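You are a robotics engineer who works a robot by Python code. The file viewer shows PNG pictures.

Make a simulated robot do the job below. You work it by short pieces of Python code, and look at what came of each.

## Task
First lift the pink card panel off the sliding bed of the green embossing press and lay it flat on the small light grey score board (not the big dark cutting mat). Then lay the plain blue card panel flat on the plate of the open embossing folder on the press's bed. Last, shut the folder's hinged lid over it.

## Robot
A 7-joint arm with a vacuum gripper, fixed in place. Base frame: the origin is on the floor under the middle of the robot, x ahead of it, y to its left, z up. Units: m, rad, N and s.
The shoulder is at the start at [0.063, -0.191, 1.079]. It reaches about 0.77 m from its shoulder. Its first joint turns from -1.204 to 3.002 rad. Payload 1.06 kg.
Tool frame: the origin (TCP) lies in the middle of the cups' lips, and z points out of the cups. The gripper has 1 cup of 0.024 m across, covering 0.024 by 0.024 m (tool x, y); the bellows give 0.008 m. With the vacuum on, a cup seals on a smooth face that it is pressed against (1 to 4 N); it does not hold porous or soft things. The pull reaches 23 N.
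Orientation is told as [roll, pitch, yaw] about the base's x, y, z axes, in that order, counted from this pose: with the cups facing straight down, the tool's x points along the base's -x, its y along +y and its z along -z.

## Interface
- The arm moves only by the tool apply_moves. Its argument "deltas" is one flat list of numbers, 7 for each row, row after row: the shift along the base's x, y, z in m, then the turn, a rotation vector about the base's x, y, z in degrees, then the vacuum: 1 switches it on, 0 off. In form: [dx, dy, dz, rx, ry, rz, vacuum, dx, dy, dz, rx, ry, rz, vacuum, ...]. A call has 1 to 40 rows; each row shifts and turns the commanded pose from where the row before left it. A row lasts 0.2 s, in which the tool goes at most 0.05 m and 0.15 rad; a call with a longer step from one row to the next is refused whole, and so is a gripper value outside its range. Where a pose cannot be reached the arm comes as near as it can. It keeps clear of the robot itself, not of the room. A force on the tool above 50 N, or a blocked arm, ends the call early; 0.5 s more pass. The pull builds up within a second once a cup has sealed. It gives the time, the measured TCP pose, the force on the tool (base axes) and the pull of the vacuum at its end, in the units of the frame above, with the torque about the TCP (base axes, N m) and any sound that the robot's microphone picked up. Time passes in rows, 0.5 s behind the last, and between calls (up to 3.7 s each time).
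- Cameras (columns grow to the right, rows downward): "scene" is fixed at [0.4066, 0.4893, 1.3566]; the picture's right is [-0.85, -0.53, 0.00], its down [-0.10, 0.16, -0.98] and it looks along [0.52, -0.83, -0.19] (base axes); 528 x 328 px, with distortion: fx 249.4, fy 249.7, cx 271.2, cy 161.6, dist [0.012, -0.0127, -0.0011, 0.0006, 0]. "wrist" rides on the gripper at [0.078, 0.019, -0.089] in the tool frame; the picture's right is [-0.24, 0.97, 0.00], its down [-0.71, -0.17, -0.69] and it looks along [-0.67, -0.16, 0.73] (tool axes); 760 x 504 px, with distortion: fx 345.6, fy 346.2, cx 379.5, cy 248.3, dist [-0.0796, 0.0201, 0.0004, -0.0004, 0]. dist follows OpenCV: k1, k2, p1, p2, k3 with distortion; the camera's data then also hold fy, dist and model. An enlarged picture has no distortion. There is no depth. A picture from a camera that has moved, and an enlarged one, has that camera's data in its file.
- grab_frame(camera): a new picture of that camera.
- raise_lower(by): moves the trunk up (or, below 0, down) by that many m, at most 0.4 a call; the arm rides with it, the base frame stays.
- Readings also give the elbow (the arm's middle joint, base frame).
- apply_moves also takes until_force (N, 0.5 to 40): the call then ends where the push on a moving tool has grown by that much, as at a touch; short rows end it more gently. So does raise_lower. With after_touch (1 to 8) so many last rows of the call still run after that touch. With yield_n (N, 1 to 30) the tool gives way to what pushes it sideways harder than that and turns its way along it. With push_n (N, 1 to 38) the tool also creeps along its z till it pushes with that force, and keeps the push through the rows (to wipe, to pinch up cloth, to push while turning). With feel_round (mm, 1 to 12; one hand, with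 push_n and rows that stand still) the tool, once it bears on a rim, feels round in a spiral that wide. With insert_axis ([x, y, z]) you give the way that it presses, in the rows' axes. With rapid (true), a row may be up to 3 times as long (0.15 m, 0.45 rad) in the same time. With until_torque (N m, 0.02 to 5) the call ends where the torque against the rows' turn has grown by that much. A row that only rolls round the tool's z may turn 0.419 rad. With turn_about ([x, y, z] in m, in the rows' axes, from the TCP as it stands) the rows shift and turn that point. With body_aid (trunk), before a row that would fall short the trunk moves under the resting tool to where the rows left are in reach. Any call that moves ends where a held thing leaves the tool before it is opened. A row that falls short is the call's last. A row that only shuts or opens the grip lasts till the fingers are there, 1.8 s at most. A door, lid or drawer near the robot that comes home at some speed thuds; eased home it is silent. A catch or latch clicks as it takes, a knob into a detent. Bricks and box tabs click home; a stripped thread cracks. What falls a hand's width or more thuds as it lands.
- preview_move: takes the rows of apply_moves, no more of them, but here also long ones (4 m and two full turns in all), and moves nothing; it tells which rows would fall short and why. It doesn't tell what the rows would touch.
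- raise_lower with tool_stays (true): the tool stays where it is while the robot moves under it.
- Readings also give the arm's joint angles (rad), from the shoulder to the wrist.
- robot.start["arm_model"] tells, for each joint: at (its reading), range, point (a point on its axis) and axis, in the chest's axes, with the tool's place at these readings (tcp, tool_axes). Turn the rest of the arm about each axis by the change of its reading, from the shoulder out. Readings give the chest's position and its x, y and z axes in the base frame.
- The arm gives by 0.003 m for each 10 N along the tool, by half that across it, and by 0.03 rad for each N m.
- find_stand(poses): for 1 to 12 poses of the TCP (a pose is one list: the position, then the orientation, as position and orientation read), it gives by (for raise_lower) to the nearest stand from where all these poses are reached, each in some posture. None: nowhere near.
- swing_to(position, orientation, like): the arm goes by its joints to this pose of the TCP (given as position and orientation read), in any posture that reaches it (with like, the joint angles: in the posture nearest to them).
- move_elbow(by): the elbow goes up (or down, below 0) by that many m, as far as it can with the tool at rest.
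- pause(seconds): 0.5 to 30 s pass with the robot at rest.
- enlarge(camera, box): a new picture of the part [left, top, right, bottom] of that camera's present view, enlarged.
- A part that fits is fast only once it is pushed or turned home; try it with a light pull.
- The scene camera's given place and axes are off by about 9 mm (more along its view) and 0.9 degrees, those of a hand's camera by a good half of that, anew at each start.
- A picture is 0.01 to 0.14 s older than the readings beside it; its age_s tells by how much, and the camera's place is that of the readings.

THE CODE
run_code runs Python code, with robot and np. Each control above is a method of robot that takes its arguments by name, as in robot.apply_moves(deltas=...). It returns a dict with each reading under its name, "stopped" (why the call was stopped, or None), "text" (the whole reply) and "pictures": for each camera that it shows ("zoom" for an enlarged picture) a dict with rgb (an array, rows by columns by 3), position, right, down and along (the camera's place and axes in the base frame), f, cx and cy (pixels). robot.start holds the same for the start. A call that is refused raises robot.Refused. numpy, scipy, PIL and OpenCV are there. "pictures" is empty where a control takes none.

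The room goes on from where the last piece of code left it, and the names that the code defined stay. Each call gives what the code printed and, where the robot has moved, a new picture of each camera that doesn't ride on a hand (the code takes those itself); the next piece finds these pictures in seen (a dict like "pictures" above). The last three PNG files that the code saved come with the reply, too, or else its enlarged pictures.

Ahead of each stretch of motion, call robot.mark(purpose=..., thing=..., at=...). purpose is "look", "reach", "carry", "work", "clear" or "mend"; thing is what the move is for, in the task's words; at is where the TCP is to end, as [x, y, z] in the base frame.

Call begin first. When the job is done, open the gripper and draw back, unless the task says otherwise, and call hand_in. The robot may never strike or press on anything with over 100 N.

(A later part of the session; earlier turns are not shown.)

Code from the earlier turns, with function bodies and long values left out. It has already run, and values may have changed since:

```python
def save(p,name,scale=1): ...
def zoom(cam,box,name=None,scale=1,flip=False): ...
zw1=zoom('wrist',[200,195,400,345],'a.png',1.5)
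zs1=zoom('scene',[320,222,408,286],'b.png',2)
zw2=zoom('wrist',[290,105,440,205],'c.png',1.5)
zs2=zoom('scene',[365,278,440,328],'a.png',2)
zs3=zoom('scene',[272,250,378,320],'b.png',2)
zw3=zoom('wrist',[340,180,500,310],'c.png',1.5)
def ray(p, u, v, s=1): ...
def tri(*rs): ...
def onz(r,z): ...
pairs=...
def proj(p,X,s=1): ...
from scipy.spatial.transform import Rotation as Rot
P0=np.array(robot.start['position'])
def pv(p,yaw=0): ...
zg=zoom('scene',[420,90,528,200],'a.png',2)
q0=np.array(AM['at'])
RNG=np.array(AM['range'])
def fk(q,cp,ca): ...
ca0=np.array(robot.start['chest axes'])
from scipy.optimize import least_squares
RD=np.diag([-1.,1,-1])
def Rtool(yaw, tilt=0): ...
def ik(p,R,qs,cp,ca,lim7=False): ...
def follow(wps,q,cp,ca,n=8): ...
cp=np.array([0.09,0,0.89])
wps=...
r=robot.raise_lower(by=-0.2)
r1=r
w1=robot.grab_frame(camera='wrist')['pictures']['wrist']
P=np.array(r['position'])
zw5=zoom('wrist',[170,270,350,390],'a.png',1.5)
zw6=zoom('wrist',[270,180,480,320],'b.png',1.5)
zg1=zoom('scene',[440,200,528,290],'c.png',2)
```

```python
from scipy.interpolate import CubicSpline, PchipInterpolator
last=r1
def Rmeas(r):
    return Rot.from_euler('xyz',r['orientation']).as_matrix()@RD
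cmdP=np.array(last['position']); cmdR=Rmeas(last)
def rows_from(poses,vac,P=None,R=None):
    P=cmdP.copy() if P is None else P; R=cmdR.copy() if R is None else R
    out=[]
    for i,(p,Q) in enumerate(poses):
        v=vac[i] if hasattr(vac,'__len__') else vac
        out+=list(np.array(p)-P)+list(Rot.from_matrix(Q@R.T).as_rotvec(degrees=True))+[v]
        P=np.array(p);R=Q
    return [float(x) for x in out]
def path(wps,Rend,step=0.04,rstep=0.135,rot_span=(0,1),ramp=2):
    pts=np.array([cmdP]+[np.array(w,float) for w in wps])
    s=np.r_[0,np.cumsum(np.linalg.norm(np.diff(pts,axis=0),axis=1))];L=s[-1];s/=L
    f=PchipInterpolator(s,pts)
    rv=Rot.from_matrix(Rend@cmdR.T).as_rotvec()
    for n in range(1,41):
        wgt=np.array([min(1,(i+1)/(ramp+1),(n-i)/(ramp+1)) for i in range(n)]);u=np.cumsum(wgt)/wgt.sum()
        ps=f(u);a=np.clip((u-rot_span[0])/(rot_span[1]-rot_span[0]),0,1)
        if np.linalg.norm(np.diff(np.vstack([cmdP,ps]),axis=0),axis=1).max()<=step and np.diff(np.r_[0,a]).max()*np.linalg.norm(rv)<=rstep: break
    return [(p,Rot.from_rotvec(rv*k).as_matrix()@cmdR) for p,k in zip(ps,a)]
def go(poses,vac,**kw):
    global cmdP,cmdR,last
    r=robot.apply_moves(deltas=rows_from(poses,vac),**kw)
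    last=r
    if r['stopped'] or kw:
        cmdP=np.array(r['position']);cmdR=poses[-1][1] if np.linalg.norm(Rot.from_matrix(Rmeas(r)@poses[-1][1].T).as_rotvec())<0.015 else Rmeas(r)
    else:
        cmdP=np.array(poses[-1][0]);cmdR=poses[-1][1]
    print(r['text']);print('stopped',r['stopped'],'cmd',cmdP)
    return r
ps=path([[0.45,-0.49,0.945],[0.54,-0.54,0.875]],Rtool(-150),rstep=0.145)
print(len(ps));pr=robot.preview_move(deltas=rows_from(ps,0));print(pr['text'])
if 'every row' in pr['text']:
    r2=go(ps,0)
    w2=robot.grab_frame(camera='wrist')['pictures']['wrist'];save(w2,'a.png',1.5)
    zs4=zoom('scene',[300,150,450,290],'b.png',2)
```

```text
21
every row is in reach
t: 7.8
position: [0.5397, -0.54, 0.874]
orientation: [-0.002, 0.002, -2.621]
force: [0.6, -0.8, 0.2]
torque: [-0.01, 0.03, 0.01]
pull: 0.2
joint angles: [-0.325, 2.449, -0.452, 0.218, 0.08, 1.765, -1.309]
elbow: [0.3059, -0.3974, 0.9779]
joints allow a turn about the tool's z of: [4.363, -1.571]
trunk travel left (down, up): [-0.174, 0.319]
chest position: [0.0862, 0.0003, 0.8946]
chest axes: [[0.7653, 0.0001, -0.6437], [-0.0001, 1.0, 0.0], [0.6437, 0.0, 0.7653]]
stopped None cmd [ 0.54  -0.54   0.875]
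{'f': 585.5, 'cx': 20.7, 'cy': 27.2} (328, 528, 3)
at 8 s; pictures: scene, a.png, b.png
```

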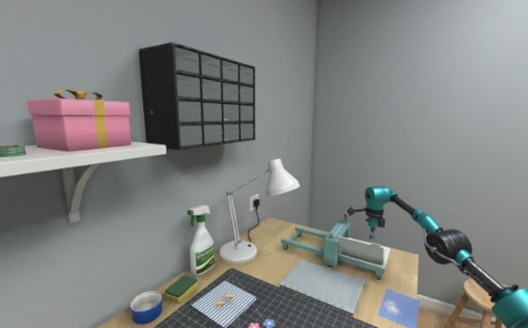

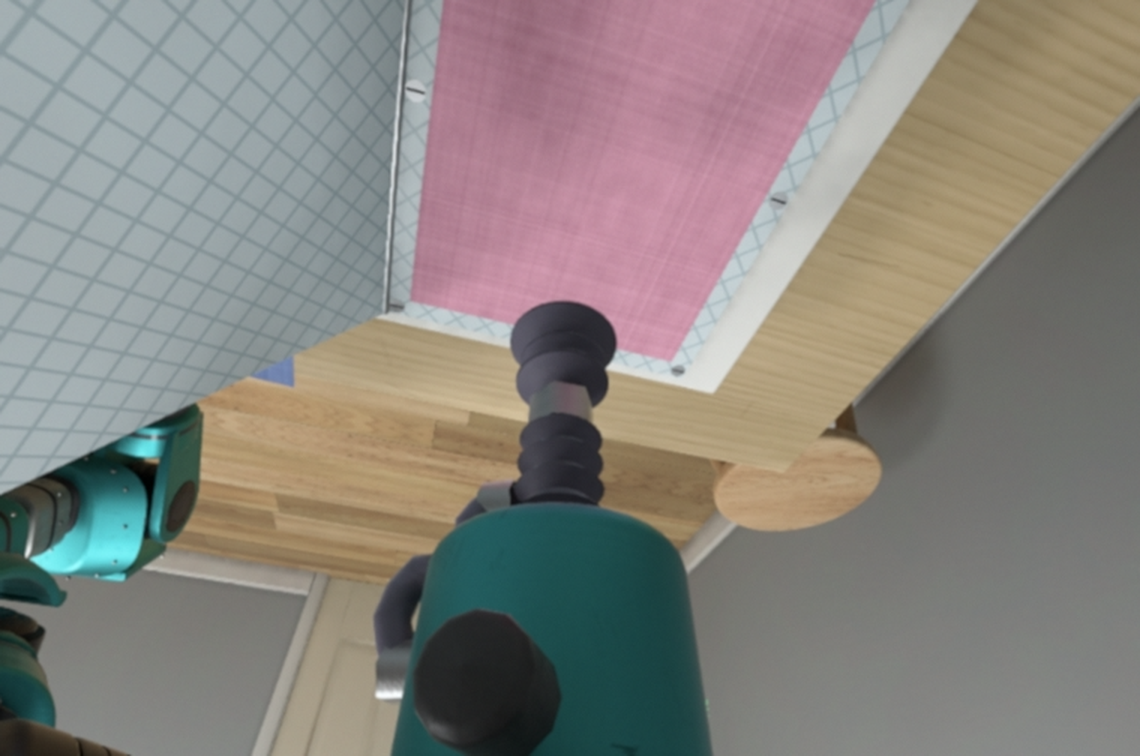

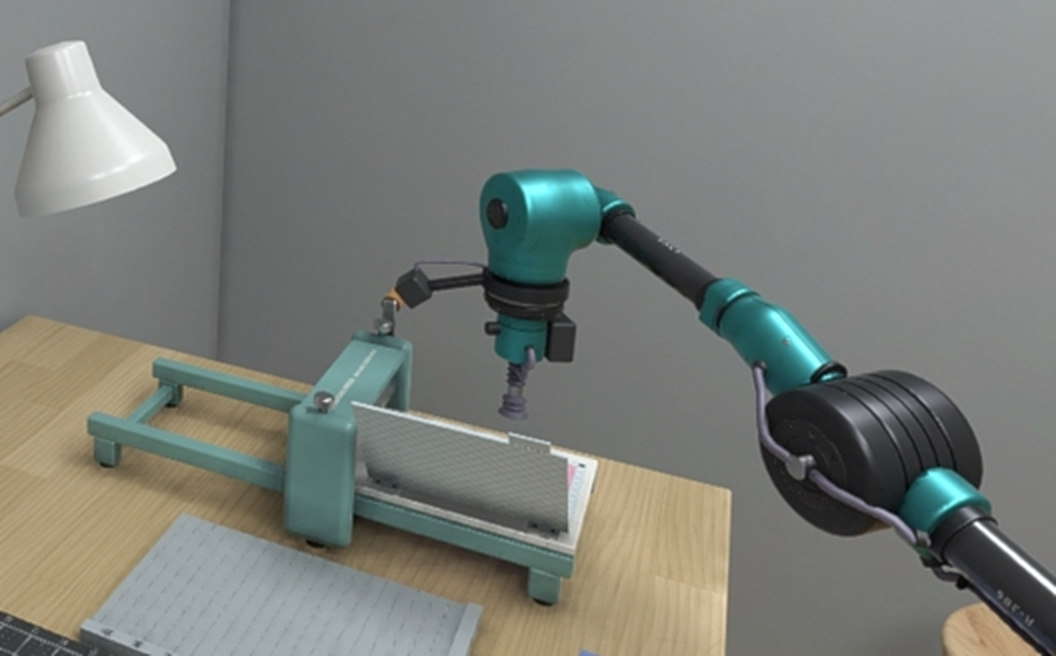

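```python
zw7=zoom('wrist',[150,30,540,290],'a.png',2)
zs5=zoom('scene',[335,190,405,250],'b.png',2)
```

```text
{'f': 635.7, 'cx': 448.9, 'cy': 425.3} (505, 760, 3)
{'f': 1369.2, 'cx': -277.3, 'cy': -155.9} (328, 528, 3)
at 8 s; pictures: a.png, b.png
```

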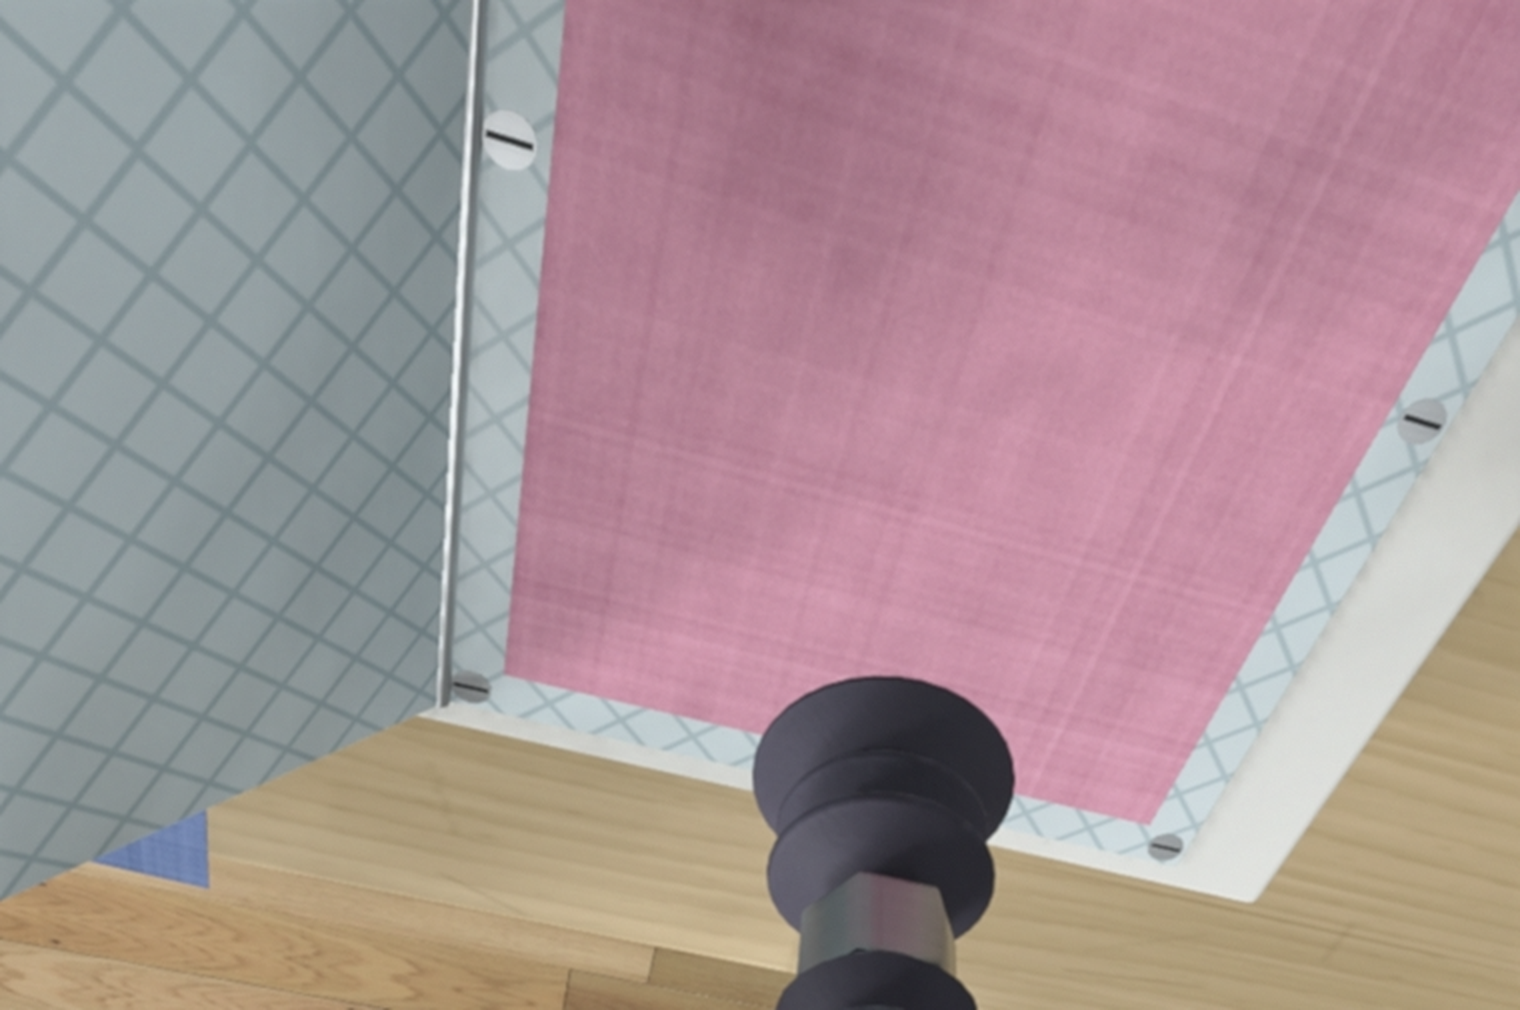

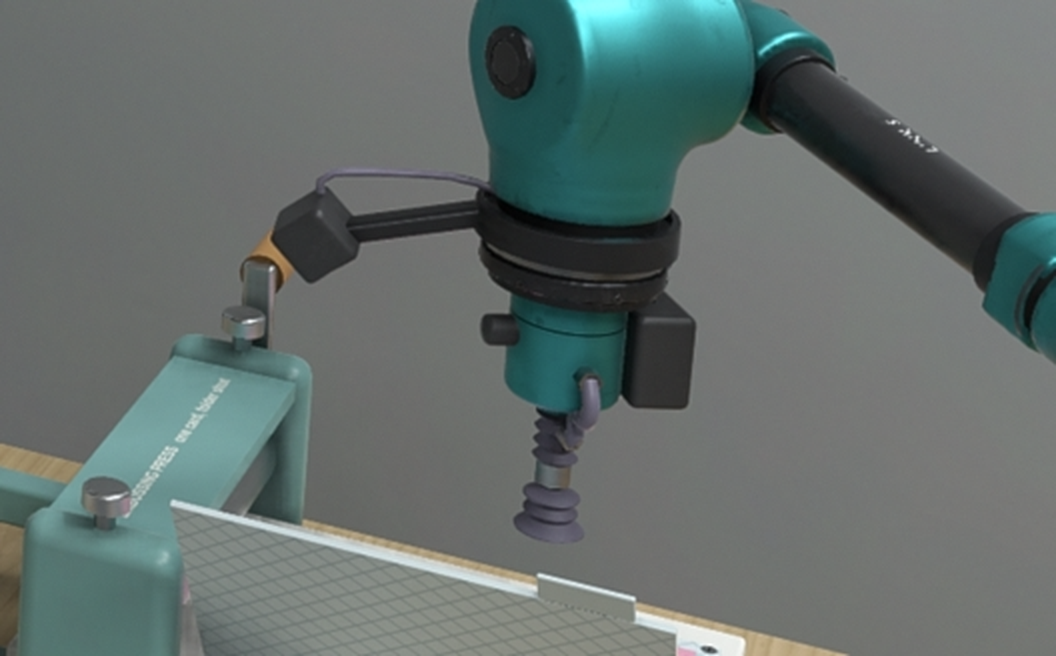

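```python
W='w';S='s'
obs={
'sNm':[(W,zw1,262,205,1.5),(W,zw5,183,352,1.5),(W,zw7,1165,847,2),(S,zs1,759,281,2)],
'sNp':[(W,zw1,547,151,1.5),(W,zw5,627,289,1.5),(W,zw7,471,687,2)],
'sMm':[(W,zw1,362,345,1.5),(W,zw5,362,515,1.5),(W,zw7,1422,422,2)],
'sMp':[(W,zw1,628,299,1.5),(W,zw7,510,140,2)],
'sFm':[(W,zw1,447,466,1.5),(W,zw5,510,650,1.5)],
'pNm':[(W,zw1,281,210,1.5),(W,zw5,210,358,1.5),(W,zw7,1149,825,2)],
'pNp':[(W,zw1,540,162,1.5),(W,zw5,617,302,1.5),(W,zw7,504,674,2)],
'pFm':[(W,zw1,455,460,1.5),(W,zw5,520,643,1.5)],
'bedNm':[(W,zw1,199,190,1.5),(W,zw5,80,329,1.5),(W,zw7,1254,902,2),(S,zs1,793,271,2)],
'bedNp':[(W,zw1,599,112,1.5),(W,zw5,706,235,1.5),(S,zs1,743,465,2)],
'bFm':[(W,zw2,290,621,1.5),(W,zw6,221,463,1.5),(S,zs2,319,140,2)],
'bNm':[(W,zw2,154,223,1.5),(W,zw6,73,148,1.5),(W,zw7,209,888,2),(S,zs2,754,296,2)],
'bFp':[(W,zw2,884,529,1.5),(W,zw6,780,394,1.5),(S,zs2,205,483,2)],
'bNp':[(W,zw2,821,104,1.5),(W,zw6,724,51,1.5)],
'scNp':[(W,zw3,682,133,1.5),(W,zw6,1005,566,1.5),(S,zs3,792,593,2)],
'scNm':[(W,zw5,1015,201,1.5),(W,zw6,327,666,1.5),(S,zs3,907,278,2)],
'scFp':[(W,zw3,757,640,1.5),(S,zs3,101,318,2)],
'knobp':[(W,zw1,790,613,1.5),(S,zs1,195,131,2)],
'knobm':[(W,zw1,363,681,1.5),(S,zs5,243,315,2)],
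}
cupS=[(zg,842,620,2,P0),(zg1,688,534,2,np.array(r1['position'])),(zs5,549,527,2,np.array(r2['position']))]
cupW=[(zw6,np.array(r1['position']),Rmeas(r1),1.5,(382,765,113))]
def corr(p,x):
    B=np.array([p['right'],p['down'],p['along']]).T
    U,_,Vt=np.linalg.svd(B);B=U@Vt
    B2=B@Rot.from_rotvec(x[3:6]).as_matrix()
    q=dict(p);q['position']=np.array(p['position'])+B@x[:3];q['right'],q['down'],q['along']=B2.T
    return q
def BA(extra=None):
    names=list(obs)
    X0=np.array([tri(*[ray(*o[1:]) for o in obs[k]])[0] for k in names])
    def f(x):
        cw,cs=x[:6],x[6:12];X=x[12:].reshape(-1,3);res=[]
        for k,Xk in zip(names,X):
            for c,p,u,v,s in obs[k]:
                q=corr(p,cw if c==W else cs)
                res+=list((proj(q,Xk,s)-[u,v])/s/p['f']*np.linalg.norm(Xk-q['position'])/0.0006)
        for p,u,v,s,Xk in cupS:
            q=corr(p,cs);res+=list((proj(q,Xk,s)-[u,v])/s/p['f']*((Xk-q['position'])@q['along'])/0.0012)
        for p,Xk,R,s,(l,r_,t) in cupW:
            q=corr(p,cw);c=np.array([proj(q,Xk+R@(0.012*np.array([np.cos(a),np.sin(a),0])),s) for a in np.linspace(0,6.283,90)])
            res+=list((np.array([c[:,0].min(),c[:,0].max(),c[:,1].min()])-[l,r_,t])/s/p['f']*0.12/0.0003)
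        res+=list(cw[:3]/0.004)+list(cw[3:]/0.007)+list(cs[:3]/0.008)+list(cs[3:]/0.012)
        if extra: res+=extra(dict(zip(names,X)))
        return np.array(res)
    s=least_squares(f,np.r_[np.zeros(12),X0.ravel()])
    print('rms',np.sqrt(np.mean(s.fun**2)),'max',np.abs(s.fun).max(),'cw',s.x[:6],'cs',s.x[6:12])
    return s.x[:6],s.x[6:12],dict(zip(names,s.x[12:].reshape(-1,3)))
cw,cs,PTS=BA()
for k,v in PTS.items(): print(k,v)
for k in ('lid top near','tab near','tab far','lid hinge near','score inner'):
    a,b=pairs[k];print(k,*tri(ray(corr(a[0],cw),*a[1:]),ray(corr(b[0],cs),*b[1:])))
```

```text
rms 0.806573225790119 max 2.8748548821704563 cw [ 0.0037  0.0046 -0.0031 -0.0025 -0.0083 -0.0171] cs [ 0.0041  0.0045 -0.0045  0.0123  0.007  -0.0165]
sNm [ 0.4874 -0.6034  0.809 ]
sNp [ 0.4858 -0.4874  0.8092]
sMm [ 0.5662 -0.6034  0.8079]
sMp [ 0.5649 -0.4866  0.8083]
sFm [ 0.6475 -0.6046  0.8053]
pNm [ 0.4912 -0.5983  0.809 ]
pNp [ 0.4899 -0.492   0.8092]
pFm [ 0.6444 -0.5996  0.8053]
bedNm [ 0.4773 -0.6255  0.8062]
bedNp [ 0.4754 -0.4642  0.8053]
bFm [ 0.4594 -0.423   0.748 ]
bNm [ 0.3544 -0.4171  0.7494]
bFp [ 0.4661 -0.2744  0.7474]
bNp [ 0.3613 -0.2694  0.7477]
scNp [ 0.5309 -0.2247  0.7598]
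scNm [ 0.5325 -0.4168  0.7602]
scFp [ 0.7922 -0.2226  0.7588]
knobp [ 0.6801 -0.4489  0.8848]
knobm [ 0.6828 -0.6379  0.888 ]
lid top near [ 0.4827 -0.4117  0.9081] [0.0005, 0.0005]
tab near [ 0.4939 -0.406   0.9174] [0.0011, 0.0011]
tab far [ 0.5241 -0.4031  0.9194] [0.0009, 0.0009]
lid hinge near [ 0.483  -0.4833  0.8078] [0.0005, 0.0005]
score inner [ 0.541  -0.2367  0.7597] [0.001, 0.001]
at 8 s; pictures: none, as the robot has not moved
```

```python
def extra(X):
    res=[]
    for g in (['sNm','sNp','sMm','sMp','sFm','pNm','pNp','pFm'],['bFm','bNm','bFp','bNp'],['scNp','scNm','scFp'],['bedNm','bedNp']):
        z=np.array([X[k][2] for k in g]);res+=list((z-z.mean())/0.0002)
    return res
cw,cs,PTS=BA(extra)
for k,v in PTS.items(): print(k,v)
zp=PTS['pNm'][2]
PK=np.array([onz(ray(corr(zw1,cw),u,v,1.5),zp) for u,v in [(281,210),(540,162),(682,425),(455,460)]])
print(PK,PK.mean(0),[np.linalg.norm(PK[i]-PK[i-1]) for i in range(4)])
for k in ('lid top near','tab near','tab far','lid hinge near','score inner'):
    a,b=pairs[k];print(k,*tri(ray(corr(a[0],cw),*a[1:]),ray(corr(b[0],cs),*b[1:])))
print('bridge',[onz(ray(corr(zw1,cw),u,v,1.5),0.868) for u,v in [(372,588),(752,535),(420,668)]])
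print('bridge s',tri(ray(corr(zw1,cw),374,598,1.5),ray(corr(zs5,cs),294,384,2)))
```

```text
rms 0.8410680856688382 max 3.3397396239971564 cw [ 0.0037  0.0045 -0.0038 -0.0034 -0.0078 -0.017 ] cs [ 0.0077  0.0039 -0.0039  0.0125  0.0051 -0.0143]
sNm [ 0.4876 -0.6036  0.8091]
sNp [ 0.4861 -0.4875  0.8092]
sMm [ 0.5664 -0.6031  0.809 ]
sMp [ 0.5653 -0.4865  0.809 ]
sFm [ 0.6437 -0.6015  0.809 ]
pNm [ 0.4915 -0.5985  0.8091]
pNp [ 0.4903 -0.4921  0.8092]
pFm [ 0.6405 -0.5965  0.809 ]
bedNm [ 0.4775 -0.6257  0.8064]
bedNp [ 0.4751 -0.4637  0.8063]
bFm [ 0.4592 -0.4224  0.7493]
bNm [ 0.3546 -0.4171  0.7494]
bFp [ 0.4655 -0.2738  0.7493]
bNp [ 0.3607 -0.269   0.7493]
scNp [ 0.5303 -0.2245  0.7611]
scNm [ 0.5322 -0.4165  0.7611]
scFp [ 0.7908 -0.2221  0.7611]
knobp [ 0.6793 -0.4483  0.8861]
knobm [ 0.6824 -0.6374  0.8889]
[[ 0.4922 -0.5983  0.8091]
 [ 0.4912 -0.4927  0.8091]
 [ 0.6403 -0.4916  0.8091]
 [ 0.6414 -0.5968  0.8091]] [ 0.5663 -0.5449  0.8091] [np.float64(0.14922137640833494), np.float64(0.1056142333655222), np.float64(0.14913366623902893), np.float64(0.10520752243628176)]
lid top near [ 0.4822 -0.4112  0.909 ] [0.0007, 0.0007]
tab near [ 0.4934 -0.4056  0.9184] [0.001, 0.001]
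tab far [ 0.5235 -0.4026  0.9204] [0.0011, 0.0011]
lid hinge near [ 0.4829 -0.4829  0.8087] [0.0005, 0.0005]
score inner [ 0.5404 -0.2363  0.7614] [0.001, 0.001]
bridge [array([ 0.6486, -0.6224,  0.868 ]), array([ 0.6472, -0.4557,  0.868 ]), array([ 0.7074, -0.6292,  0.868 ])]
bridge s (array([ 0.6559, -0.6254,  0.8678]), [0.0003, 0.0003])
at 8 s; pictures: none, as the robot has not moved
```

```python
robot.mark(purpose='reach',thing='pink card panel',at=[0.546,-0.541,0.808])
R150=Rtool(-150)
go(path([[0.546,-0.541,0.822]],R150,step=0.025,ramp=1),0)
ps=[(cmdP+[0,0,-0.002*(i+1)],R150) for i in range(12)]
r=go(ps,1,until_force=2.5)
if r['pull']<10:
    r=robot.pause(seconds=0.6);print(r['text'])
w3=robot.grab_frame(camera='wrist')['pictures']['wrist'];save(w3,'a.png',1.5)
```

```text
t: 9.0
position: [0.5458, -0.5407, 0.8229]
orientation: [-0.002, 0.002, -2.623]
force: [-0.2, -0.7, 0.2]
torque: [-0.04, -0.03, 0.04]
pull: 0.0
joint angles: [-0.309, 2.379, -0.026, 0.403, -0.351, 1.59, -1.216]
elbow: [0.2988, -0.4008, 0.9744]
joints allow a turn about the tool's z of: [4.363, -1.745]
trunk travel left (down, up): [-0.174, 0.319]
chest position: [0.0861, 0.0003, 0.8949]
chest axes: [[0.7654, 0.0, -0.6435], [0.0, 1.0, 0.0], [0.6435, 0.0, 0.7654]]
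stopped None cmd [ 0.546 -0.541  0.822]
t: 11.2
position: [0.546, -0.5418, 0.8097]
orientation: [-0.004, 0.001, -2.621]
force: [-0.8, -0.5, 1.0]
torque: [-0.01, 0.04, 0.01]
pull: 13.9
joint angles: [-0.309, 2.368, -0.021, 0.447, -0.36, 1.548, -1.21]
elbow: [0.2989, -0.403, 0.9737]
joints allow a turn about the tool's z of: [4.363, -1.745]
trunk travel left (down, up): [-0.174, 0.319]
chest position: [0.0862, 0.0003, 0.8949]
chest axes: [[0.7654, 0.0, -0.6436], [0.0, 1.0, 0.0], [0.6436, 0.0, 0.7654]]
stopped in row 9: the force on the tool changed by as much as was asked; the commanded pose now lies on the row's line, as far along as the tool got
stopped stopped in row 9: the force on the tool changed by as much as was asked; the commanded pose now lies on the row's line, as far along as the tool got cmd [ 0.546  -0.5418  0.8097]
at 11 s; pictures: scene, a.png
```

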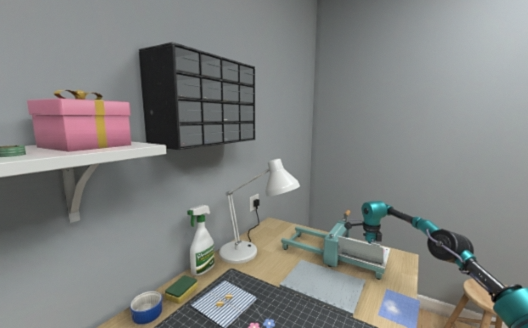

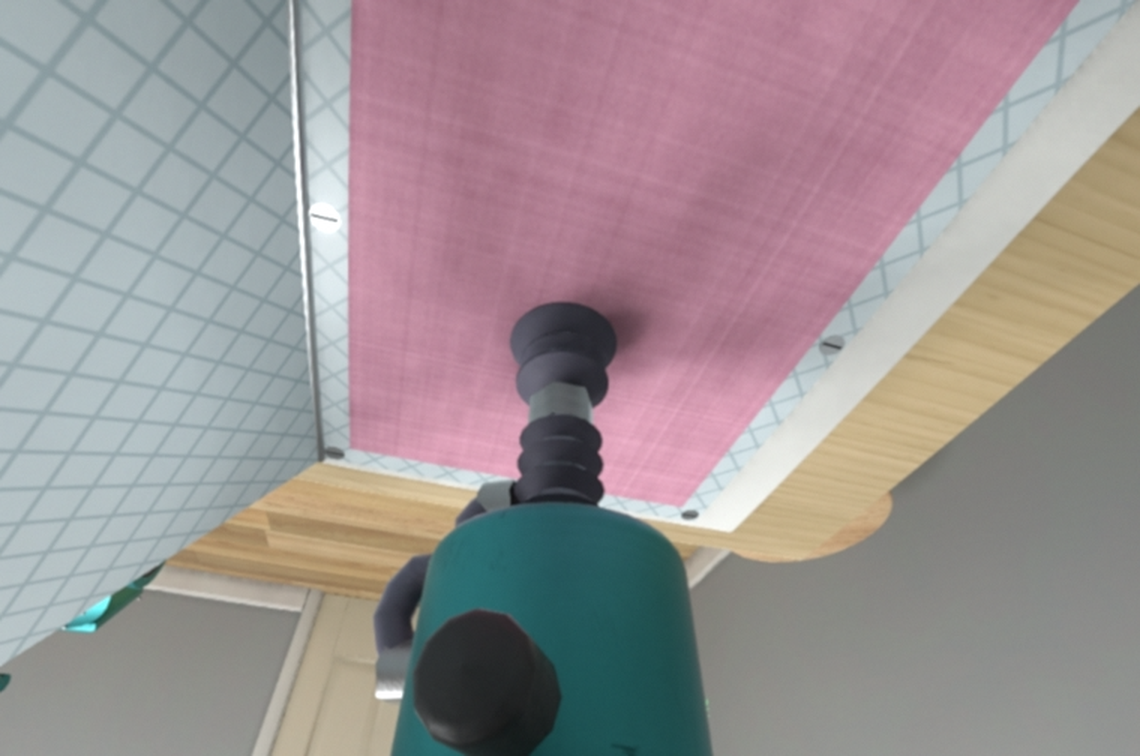

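```python
r3=last
zw8=zoom('wrist',[180,110,580,375],None)
robot.mark(purpose='carry',thing='pink card panel',at=[0.641,-0.322,0.757])
ps=path([[0.5445,-0.5415,0.83],[0.538,-0.535,0.865],[0.53,-0.513,0.915],[0.535,-0.47,0.948],[0.56,-0.39,0.954],[0.59,-0.328,0.94],[0.617,-0.318,0.885],[0.638,-0.321,0.82],[0.641,-0.322,0.785]],R150,step=0.032,ramp=3)
print(len(ps));pr=robot.preview_move(deltas=rows_from(ps,1));print(pr['text'])
if 'every row' in pr['text']:
    r4=go(ps,1)
    w4=robot.grab_frame(camera='wrist')['pictures']['wrist'];save(w4,'a.png',1.5)
    zs6=zoom('scene',[270,200,430,320],'b.png',2)
```

```text
{'f': 632.4, 'cx': 378.5, 'cy': 263.6} (505, 760, 3)
20
would fall short: row 16 (row 16: joint 2 at its end (1 is at the shoulder); short by 0.019 m and 0.0 rad; another posture of the arm reaches the last pose; with body_aid the robot looks for a place from which the rows are in reach)
at 11 s; pictures: scene, 089_zoom.png
```

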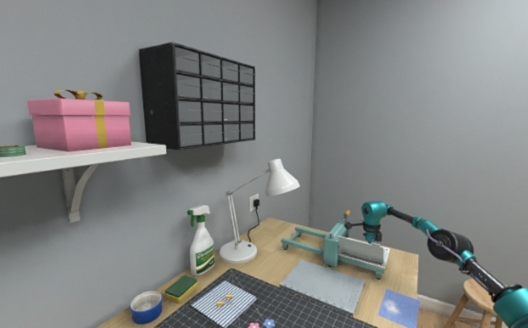

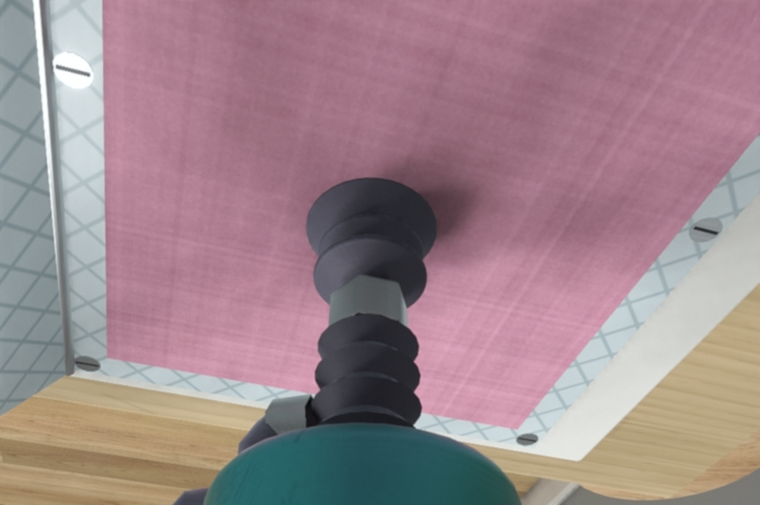

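```python
base=[[0.5445,-0.5415,0.83],[0.538,-0.535,0.865],[0.53,-0.513,0.915],[0.533,-0.47,0.948]]
cands={
'a':[[0.55,-0.39,0.954],[0.572,-0.33,0.94],[0.598,-0.324,0.885],[0.624,-0.328,0.82],[0.63,-0.33,0.785]],
'b':[[0.545,-0.39,0.954],[0.565,-0.33,0.94],[0.59,-0.324,0.885],[0.615,-0.329,0.82],[0.62,-0.332,0.785]],
'c':[[0.54,-0.39,0.954],[0.555,-0.33,0.94],[0.58,-0.326,0.885],[0.607,-0.333,0.82],[0.613,-0.337,0.785]]}
for k,c in cands.items():
    ps=path(base+c,R150,step=0.032,ramp=3)
    ps2=ps+[(ps[-1][0]+[0,0,-0.032],R150)]
    print(k,len(ps),robot.preview_move(deltas=rows_from(ps2,1))['text'])
```

```text
a 20 every row is in reach
b 20 every row is in reach
c 20 every row is in reach
at 11 s; pictures: scene
```

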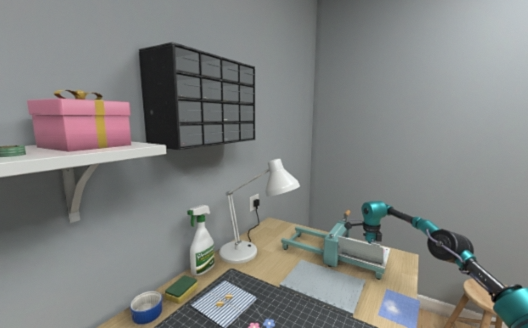

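```python
robot.mark(purpose='carry',thing='pink card panel',at=[0.628,-0.33,0.757])
ps=path(base+[[0.548,-0.39,0.954],[0.568,-0.328,0.942],[0.594,-0.322,0.885],[0.621,-0.328,0.82],[0.628,-0.33,0.78]],R150,step=0.032,ramp=3)
pr=robot.preview_move(deltas=rows_from(ps,1));print(pr['text'])
if 'every row' in pr['text']:
    r4=go(ps,1)
    w4=robot.grab_frame(camera='wrist')['pictures']['wrist'];save(w4,'a.png',1.5)
    zs6=zoom('scene',[270,200,430,320],'b.png',2)
```

```text
every row is in reach
t: 16.0
position: [0.628, -0.3297, 0.7792]
orientation: [-0.004, 0.001, -2.621]
force: [0.3, 0.5, 0.2]
torque: [0.0, 0.0, 0.01]
pull: 14.1
joint angles: [-0.431, 2.55, 0.67, 0.717, -0.85, 1.466, -0.6]
elbow: [0.3458, -0.3461, 0.9722]
joints allow a turn about the tool's z of: [3.491, -2.443]
trunk travel left (down, up): [-0.174, 0.319]
chest position: [0.0862, 0.0003, 0.8947]
chest axes: [[0.7653, 0.0, -0.6437], [0.0, 1.0, 0.0], [0.6437, 0.0, 0.7653]]
stopped None cmd [ 0.628 -0.33   0.78 ]
{'f': 682.7, 'cx': 48.6, 'cy': -105.1} (328, 528, 3)
at 16 s; pictures: scene, a.png, b.png
```

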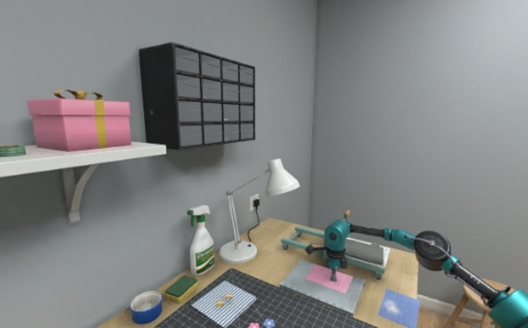

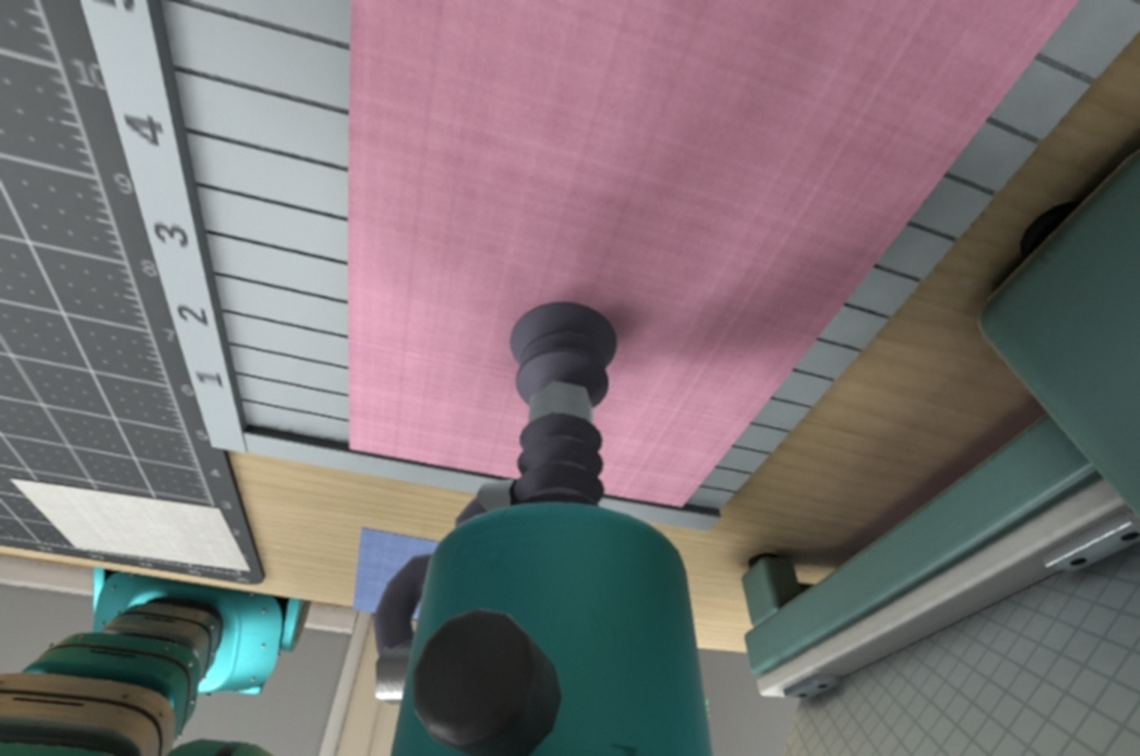

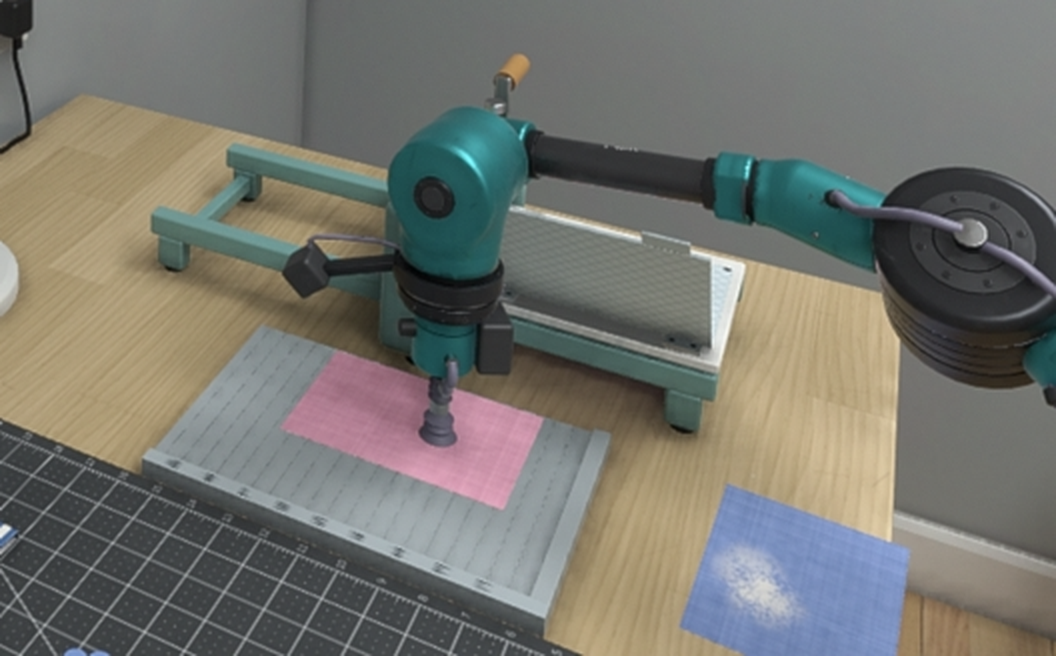

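```python
zw9=zoom('wrist',[460,304,760,504],None)
ps=[(cmdP+[0,0,-d],R150) for d in np.cumsum([0.005,0.005,0.004,0.003]+[0.002]*7)]
r5=go(ps,1,until_force=2.5)
w5=robot.grab_frame(camera='wrist')['pictures']['wrist'];save(w5,'a.png',1.5)
sc=np.array([onz(ray(corr(zw2,cw),u,v,1.5),0.75) for u,v in [(465,470),(490,430),(550,390),(600,340),(640,335),(700,360),(748,400),(720,480),(640,550),(560,560),(490,535)]])
print(sc)
print('desk edge',[onz(ray(corr(zw2,cw),u,v,1.5),0.75) for u,v in [(0,300),(165,265),(825,110),(1139,38)]])
```

```text
{'f': 789.5, 'cx': -184.8, 'cy': -127.8} (505, 760, 3)
t: 18.2
position: [0.6294, -0.3292, 0.7591]
orientation: [-0.004, 0.001, -2.621]
force: [0.9, -0.1, 0.9]
torque: [-0.03, 0.04, 0.0]
pull: 13.7
joint angles: [-0.463, 2.545, 0.665, 0.735, -0.846, 1.422, -0.595]
elbow: [0.3471, -0.3468, 0.9663]
joints allow a turn about the tool's z of: [3.491, -2.443]
trunk travel left (down, up): [-0.174, 0.319]
chest position: [0.0862, 0.0003, 0.8947]
chest axes: [[0.7653, 0.0, -0.6437], [0.0, 1.0, 0.0], [0.6437, 0.0, 0.7653]]
stopped in row 8: the force on the tool changed by as much as was asked; the commanded pose now lies on the row's line, as far along as the tool got
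stopped stopped in row 8: the force on the tool changed by as much as was asked; the commanded pose now lies on the row's line, as far along as the tool got cmd [ 0.6294 -0.3292  0.7591]
[[ 0.4282 -0.3679  0.75  ]
 [ 0.4193 -0.3592  0.75  ]
 [ 0.4125 -0.3427  0.75  ]
 [ 0.4029 -0.3283  0.75  ]
 [ 0.4037 -0.3191  0.75  ]
 [ 0.4127 -0.3072  0.75  ]
 [ 0.425  -0.2986  0.75  ]
 [ 0.444  -0.3095  0.75  ]
 [ 0.4585 -0.3326  0.75  ]
 [ 0.4569 -0.3523  0.75  ]
 [ 0.4465 -0.367   0.75  ]]
desk edge [array([ 0.3636, -0.4584,  0.75  ]), array([ 0.3639, -0.4188,  0.75  ]), array([ 0.362 , -0.2682,  0.75  ]), array([ 0.3616, -0.2015,  0.75  ])]
at 18 s; pictures: scene, a.png
```

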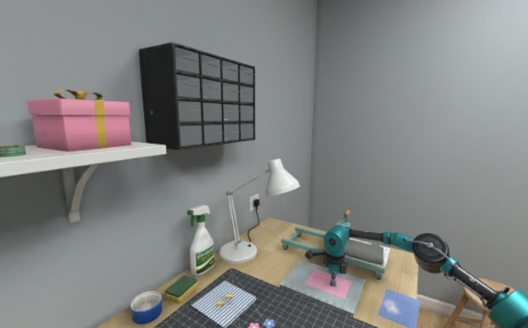

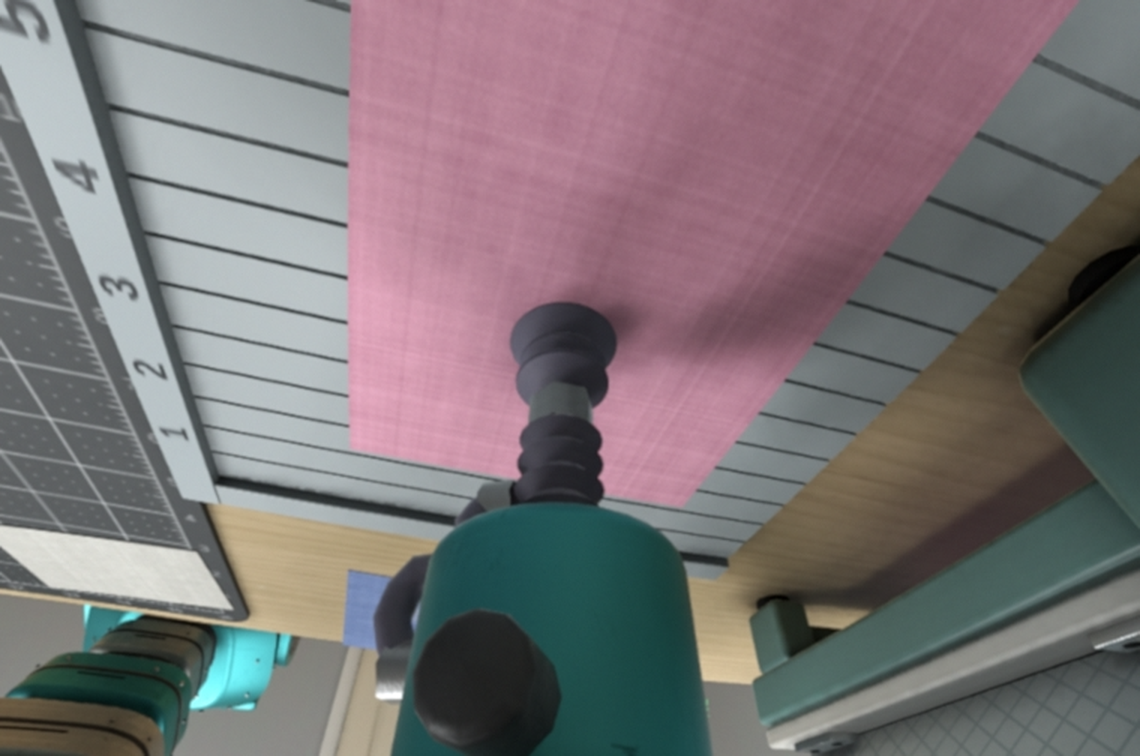

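```python
robot.mark(purpose='clear',thing='pink card panel',at=[0.629,-0.329,0.759])
r=go([(cmdP.copy(),R150)],0)
if r['pull']<1.5:
    robot.mark(purpose='reach',thing='plain blue card panel',at=[0.394,-0.374,0.751])
    R63=Rtool(-63)
    ps=path([[0.624,-0.329,0.782],[0.58,-0.326,0.815],[0.47,-0.335,0.822],[0.41,-0.363,0.815],[0.394,-0.374,0.79]],R63,step=0.04,rstep=0.145,rot_span=(0.06,1),ramp=1)
    pr=robot.preview_move(deltas=rows_from(ps,0));print(len(ps),pr['text'])
    if 'every row' in pr['text']:
        r6=go(ps,0)
        w6=robot.grab_frame(camera='wrist')['pictures']['wrist'];save(w6,'a.png',2)
        zs7=zoom('scene',[270,200,450,328],'b.png',2)
```

```text
t: 18.7
position: [0.6294, -0.3292, 0.7592]
orientation: [-0.003, 0.0, -2.624]
force: [-0.1, -0.5, 0.6]
mean force: [-0.39, 0.1, -0.15]
torque: [0.0, -0.02, 0.03]
pull: 0.0
joint angles: [-0.463, 2.545, 0.665, 0.735, -0.846, 1.422, -0.595]
elbow: [0.3471, -0.3468, 0.9663]
joints allow a turn about the tool's z of: [3.491, -2.443]
trunk travel left (down, up): [-0.174, 0.319]
chest position: [0.0862, 0.0003, 0.8947]
chest axes: [[0.7653, 0.0, -0.6437], [0.0, 1.0, 0.0], [0.6437, 0.0, 0.7653]]
stopped None cmd [ 0.6294 -0.3292  0.7591]
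13 every row is in reach
t: 21.8
position: [0.3917, -0.3742, 0.791]
orientation: [0.0, 0.003, -1.1]
force: [-0.3, -0.1, 0.1]
torque: [0.0, 0.02, -0.02]
pull: 0.0
joint angles: [0.298, 1.684, 0.621, 1.817, -1.412, 1.754, -1.726]
elbow: [0.144, -0.488, 0.9178]
joints allow a turn about the tool's z of: [4.712, -1.222]
trunk travel left (down, up): [-0.174, 0.319]
chest position: [0.0863, 0.0004, 0.8942]
chest axes: [[0.7649, -0.0001, -0.6441], [0.0, 1.0, -0.0001], [0.6441, 0.0001, 0.7649]]
stopped None cmd [ 0.394 -0.374  0.79 ]
{'f': 638.5, 'cx': 36.6, 'cy': -98.4} (328, 528, 3)
at 22 s; pictures: scene, a.png, b.png
```

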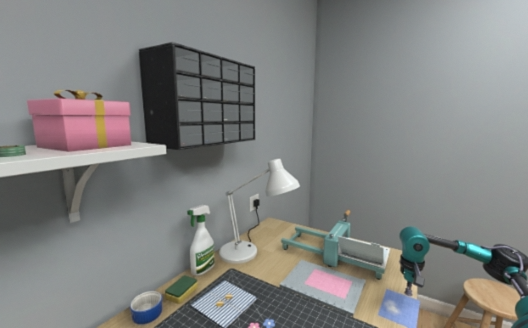

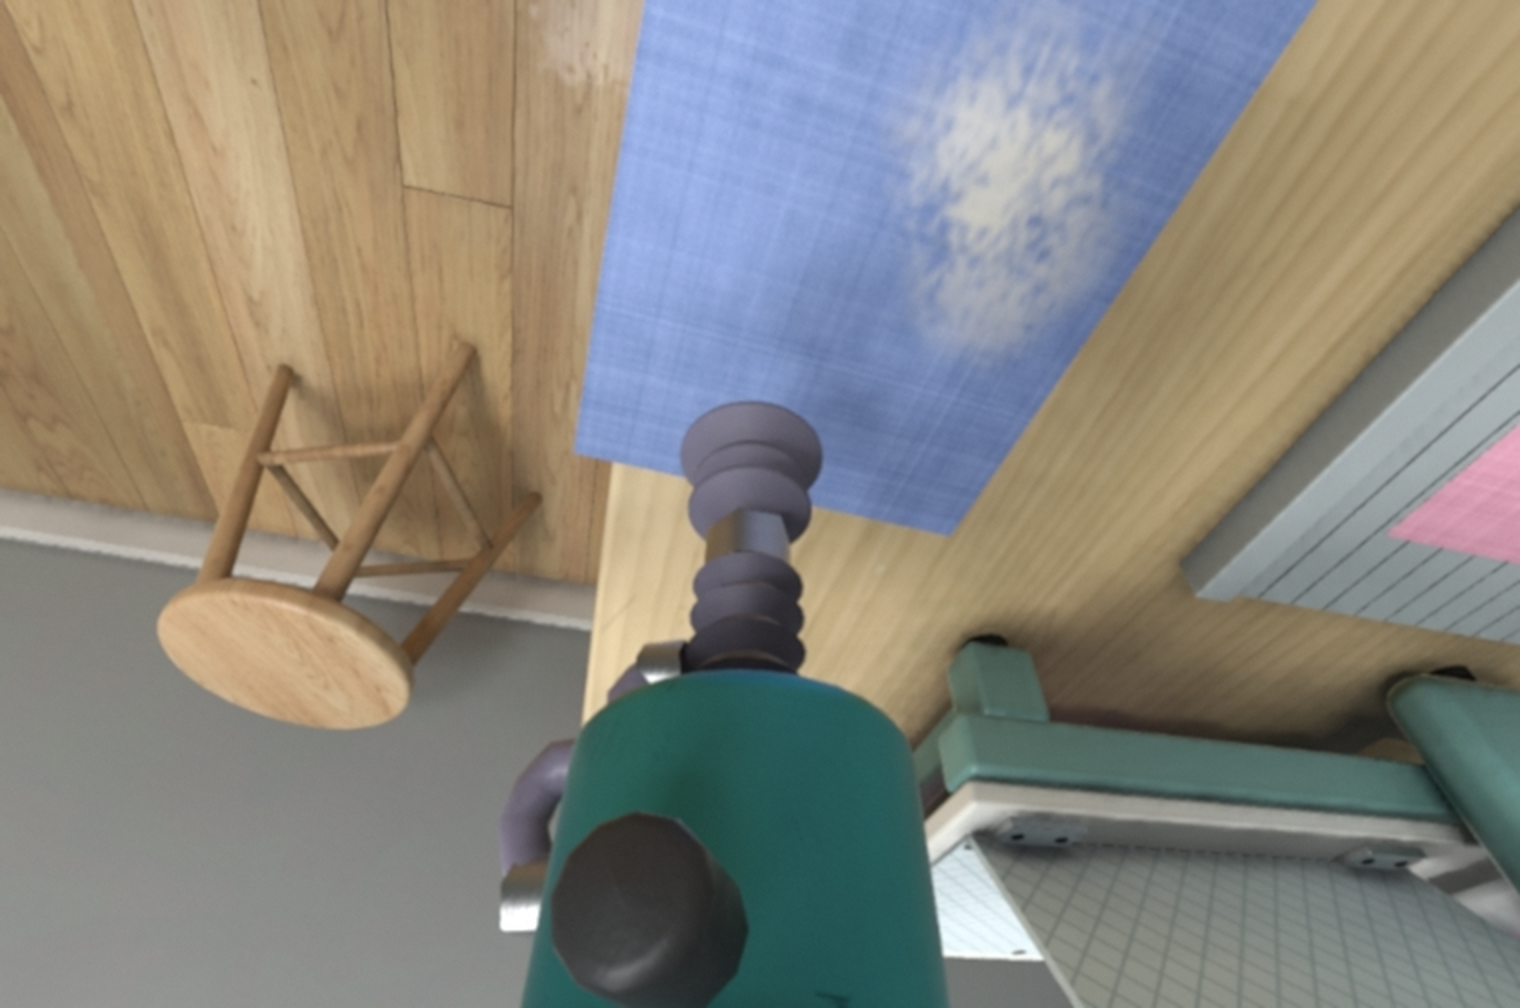

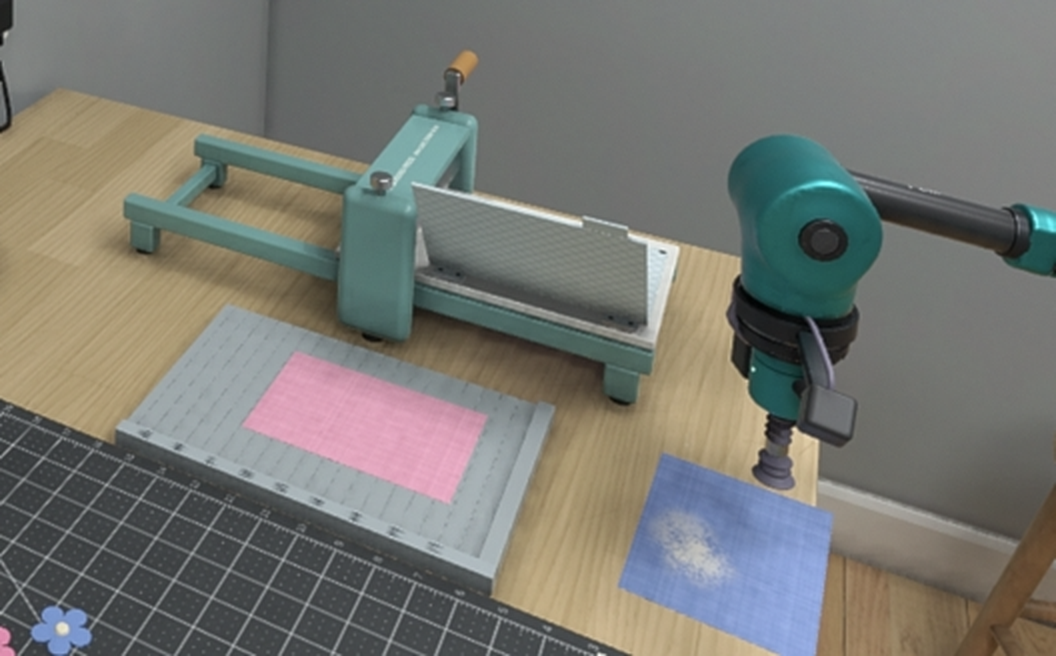

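```python
q=corr(w6,cw)
print([onz(ray(q,u,v,2),0.7505) for u,v in [(575,454),(950,536),(645,0),(1318,0)]], proj(q,[0.393,-0.374,0.7505],2))
ps=[(cmdP+[0,0,-d],R63) for d in np.cumsum([0.014,0.013])]
go(ps,0)
ps=[(cmdP+[0,0,-d],R63) for d in np.cumsum([0.004,0.003]+[0.002]*8)]
r7=go(ps,1,until_force=2.5)
if r7['pull']<8:
    r7=robot.pause(seconds=0.6);print(r7['text'])
w7=robot.grab_frame(camera='wrist')['pictures']['wrist'];save(w7,'a.png',2)
```

```text
[array([ 0.3561, -0.418 ,  0.7505]), array([ 0.4618, -0.4216,  0.7505]), array([ 0.3604, -0.3162,  0.7505]), array([ 0.4683, -0.287 ,  0.7505])] [754.4956 338.5778]
t: 22.6
position: [0.3921, -0.3755, 0.762]
orientation: [-0.001, 0.005, -1.102]
force: [0.2, 0.2, -0.4]
torque: [0.02, 0.01, -0.01]
pull: 0.2
joint angles: [0.267, 1.655, 0.585, 1.84, -1.454, 1.695, -1.723]
elbow: [0.1391, -0.4903, 0.9073]
joints allow a turn about the tool's z of: [4.712, -1.222]
trunk travel left (down, up): [-0.174, 0.319]
chest position: [0.0864, 0.0003, 0.8941]
chest axes: [[0.7649, 0.0, -0.6441], [0.0, 1.0, 0.0], [0.6441, 0.0, 0.7649]]
stopped None cmd [ 0.394 -0.374  0.763]
t: 24.1
position: [0.3925, -0.3733, 0.7552]
orientation: [0.021, 0.009, -1.105]
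force: [-0.4, -1.9, 5.8]
torque: [0.47, -0.49, -0.07]
pull: 13.7
joint angles: [0.265, 1.628, 0.578, 1.852, -1.468, 1.674, -1.721]
elbow: [0.1351, -0.4929, 0.8992]
joints allow a turn about the tool's z of: [4.712, -1.222]
trunk travel left (down, up): [-0.173, 0.319]
chest position: [0.0861, 0.0004, 0.8942]
chest axes: [[0.7652, -0.0001, -0.6438], [0.0, 1.0, -0.0001], [0.6438, 0.0001, 0.7652]]
stopped in row 5: the force on the tool changed by as much as was asked; the commanded pose now lies on the row's line, as far along as the tool got
stopped stopped in row 5: the force on the tool changed by as much as was asked; the commanded pose now lies on the row's line, as far along as the tool got cmd [ 0.3925 -0.3733  0.7552]
at 24 s; pictures: scene, a.png
```

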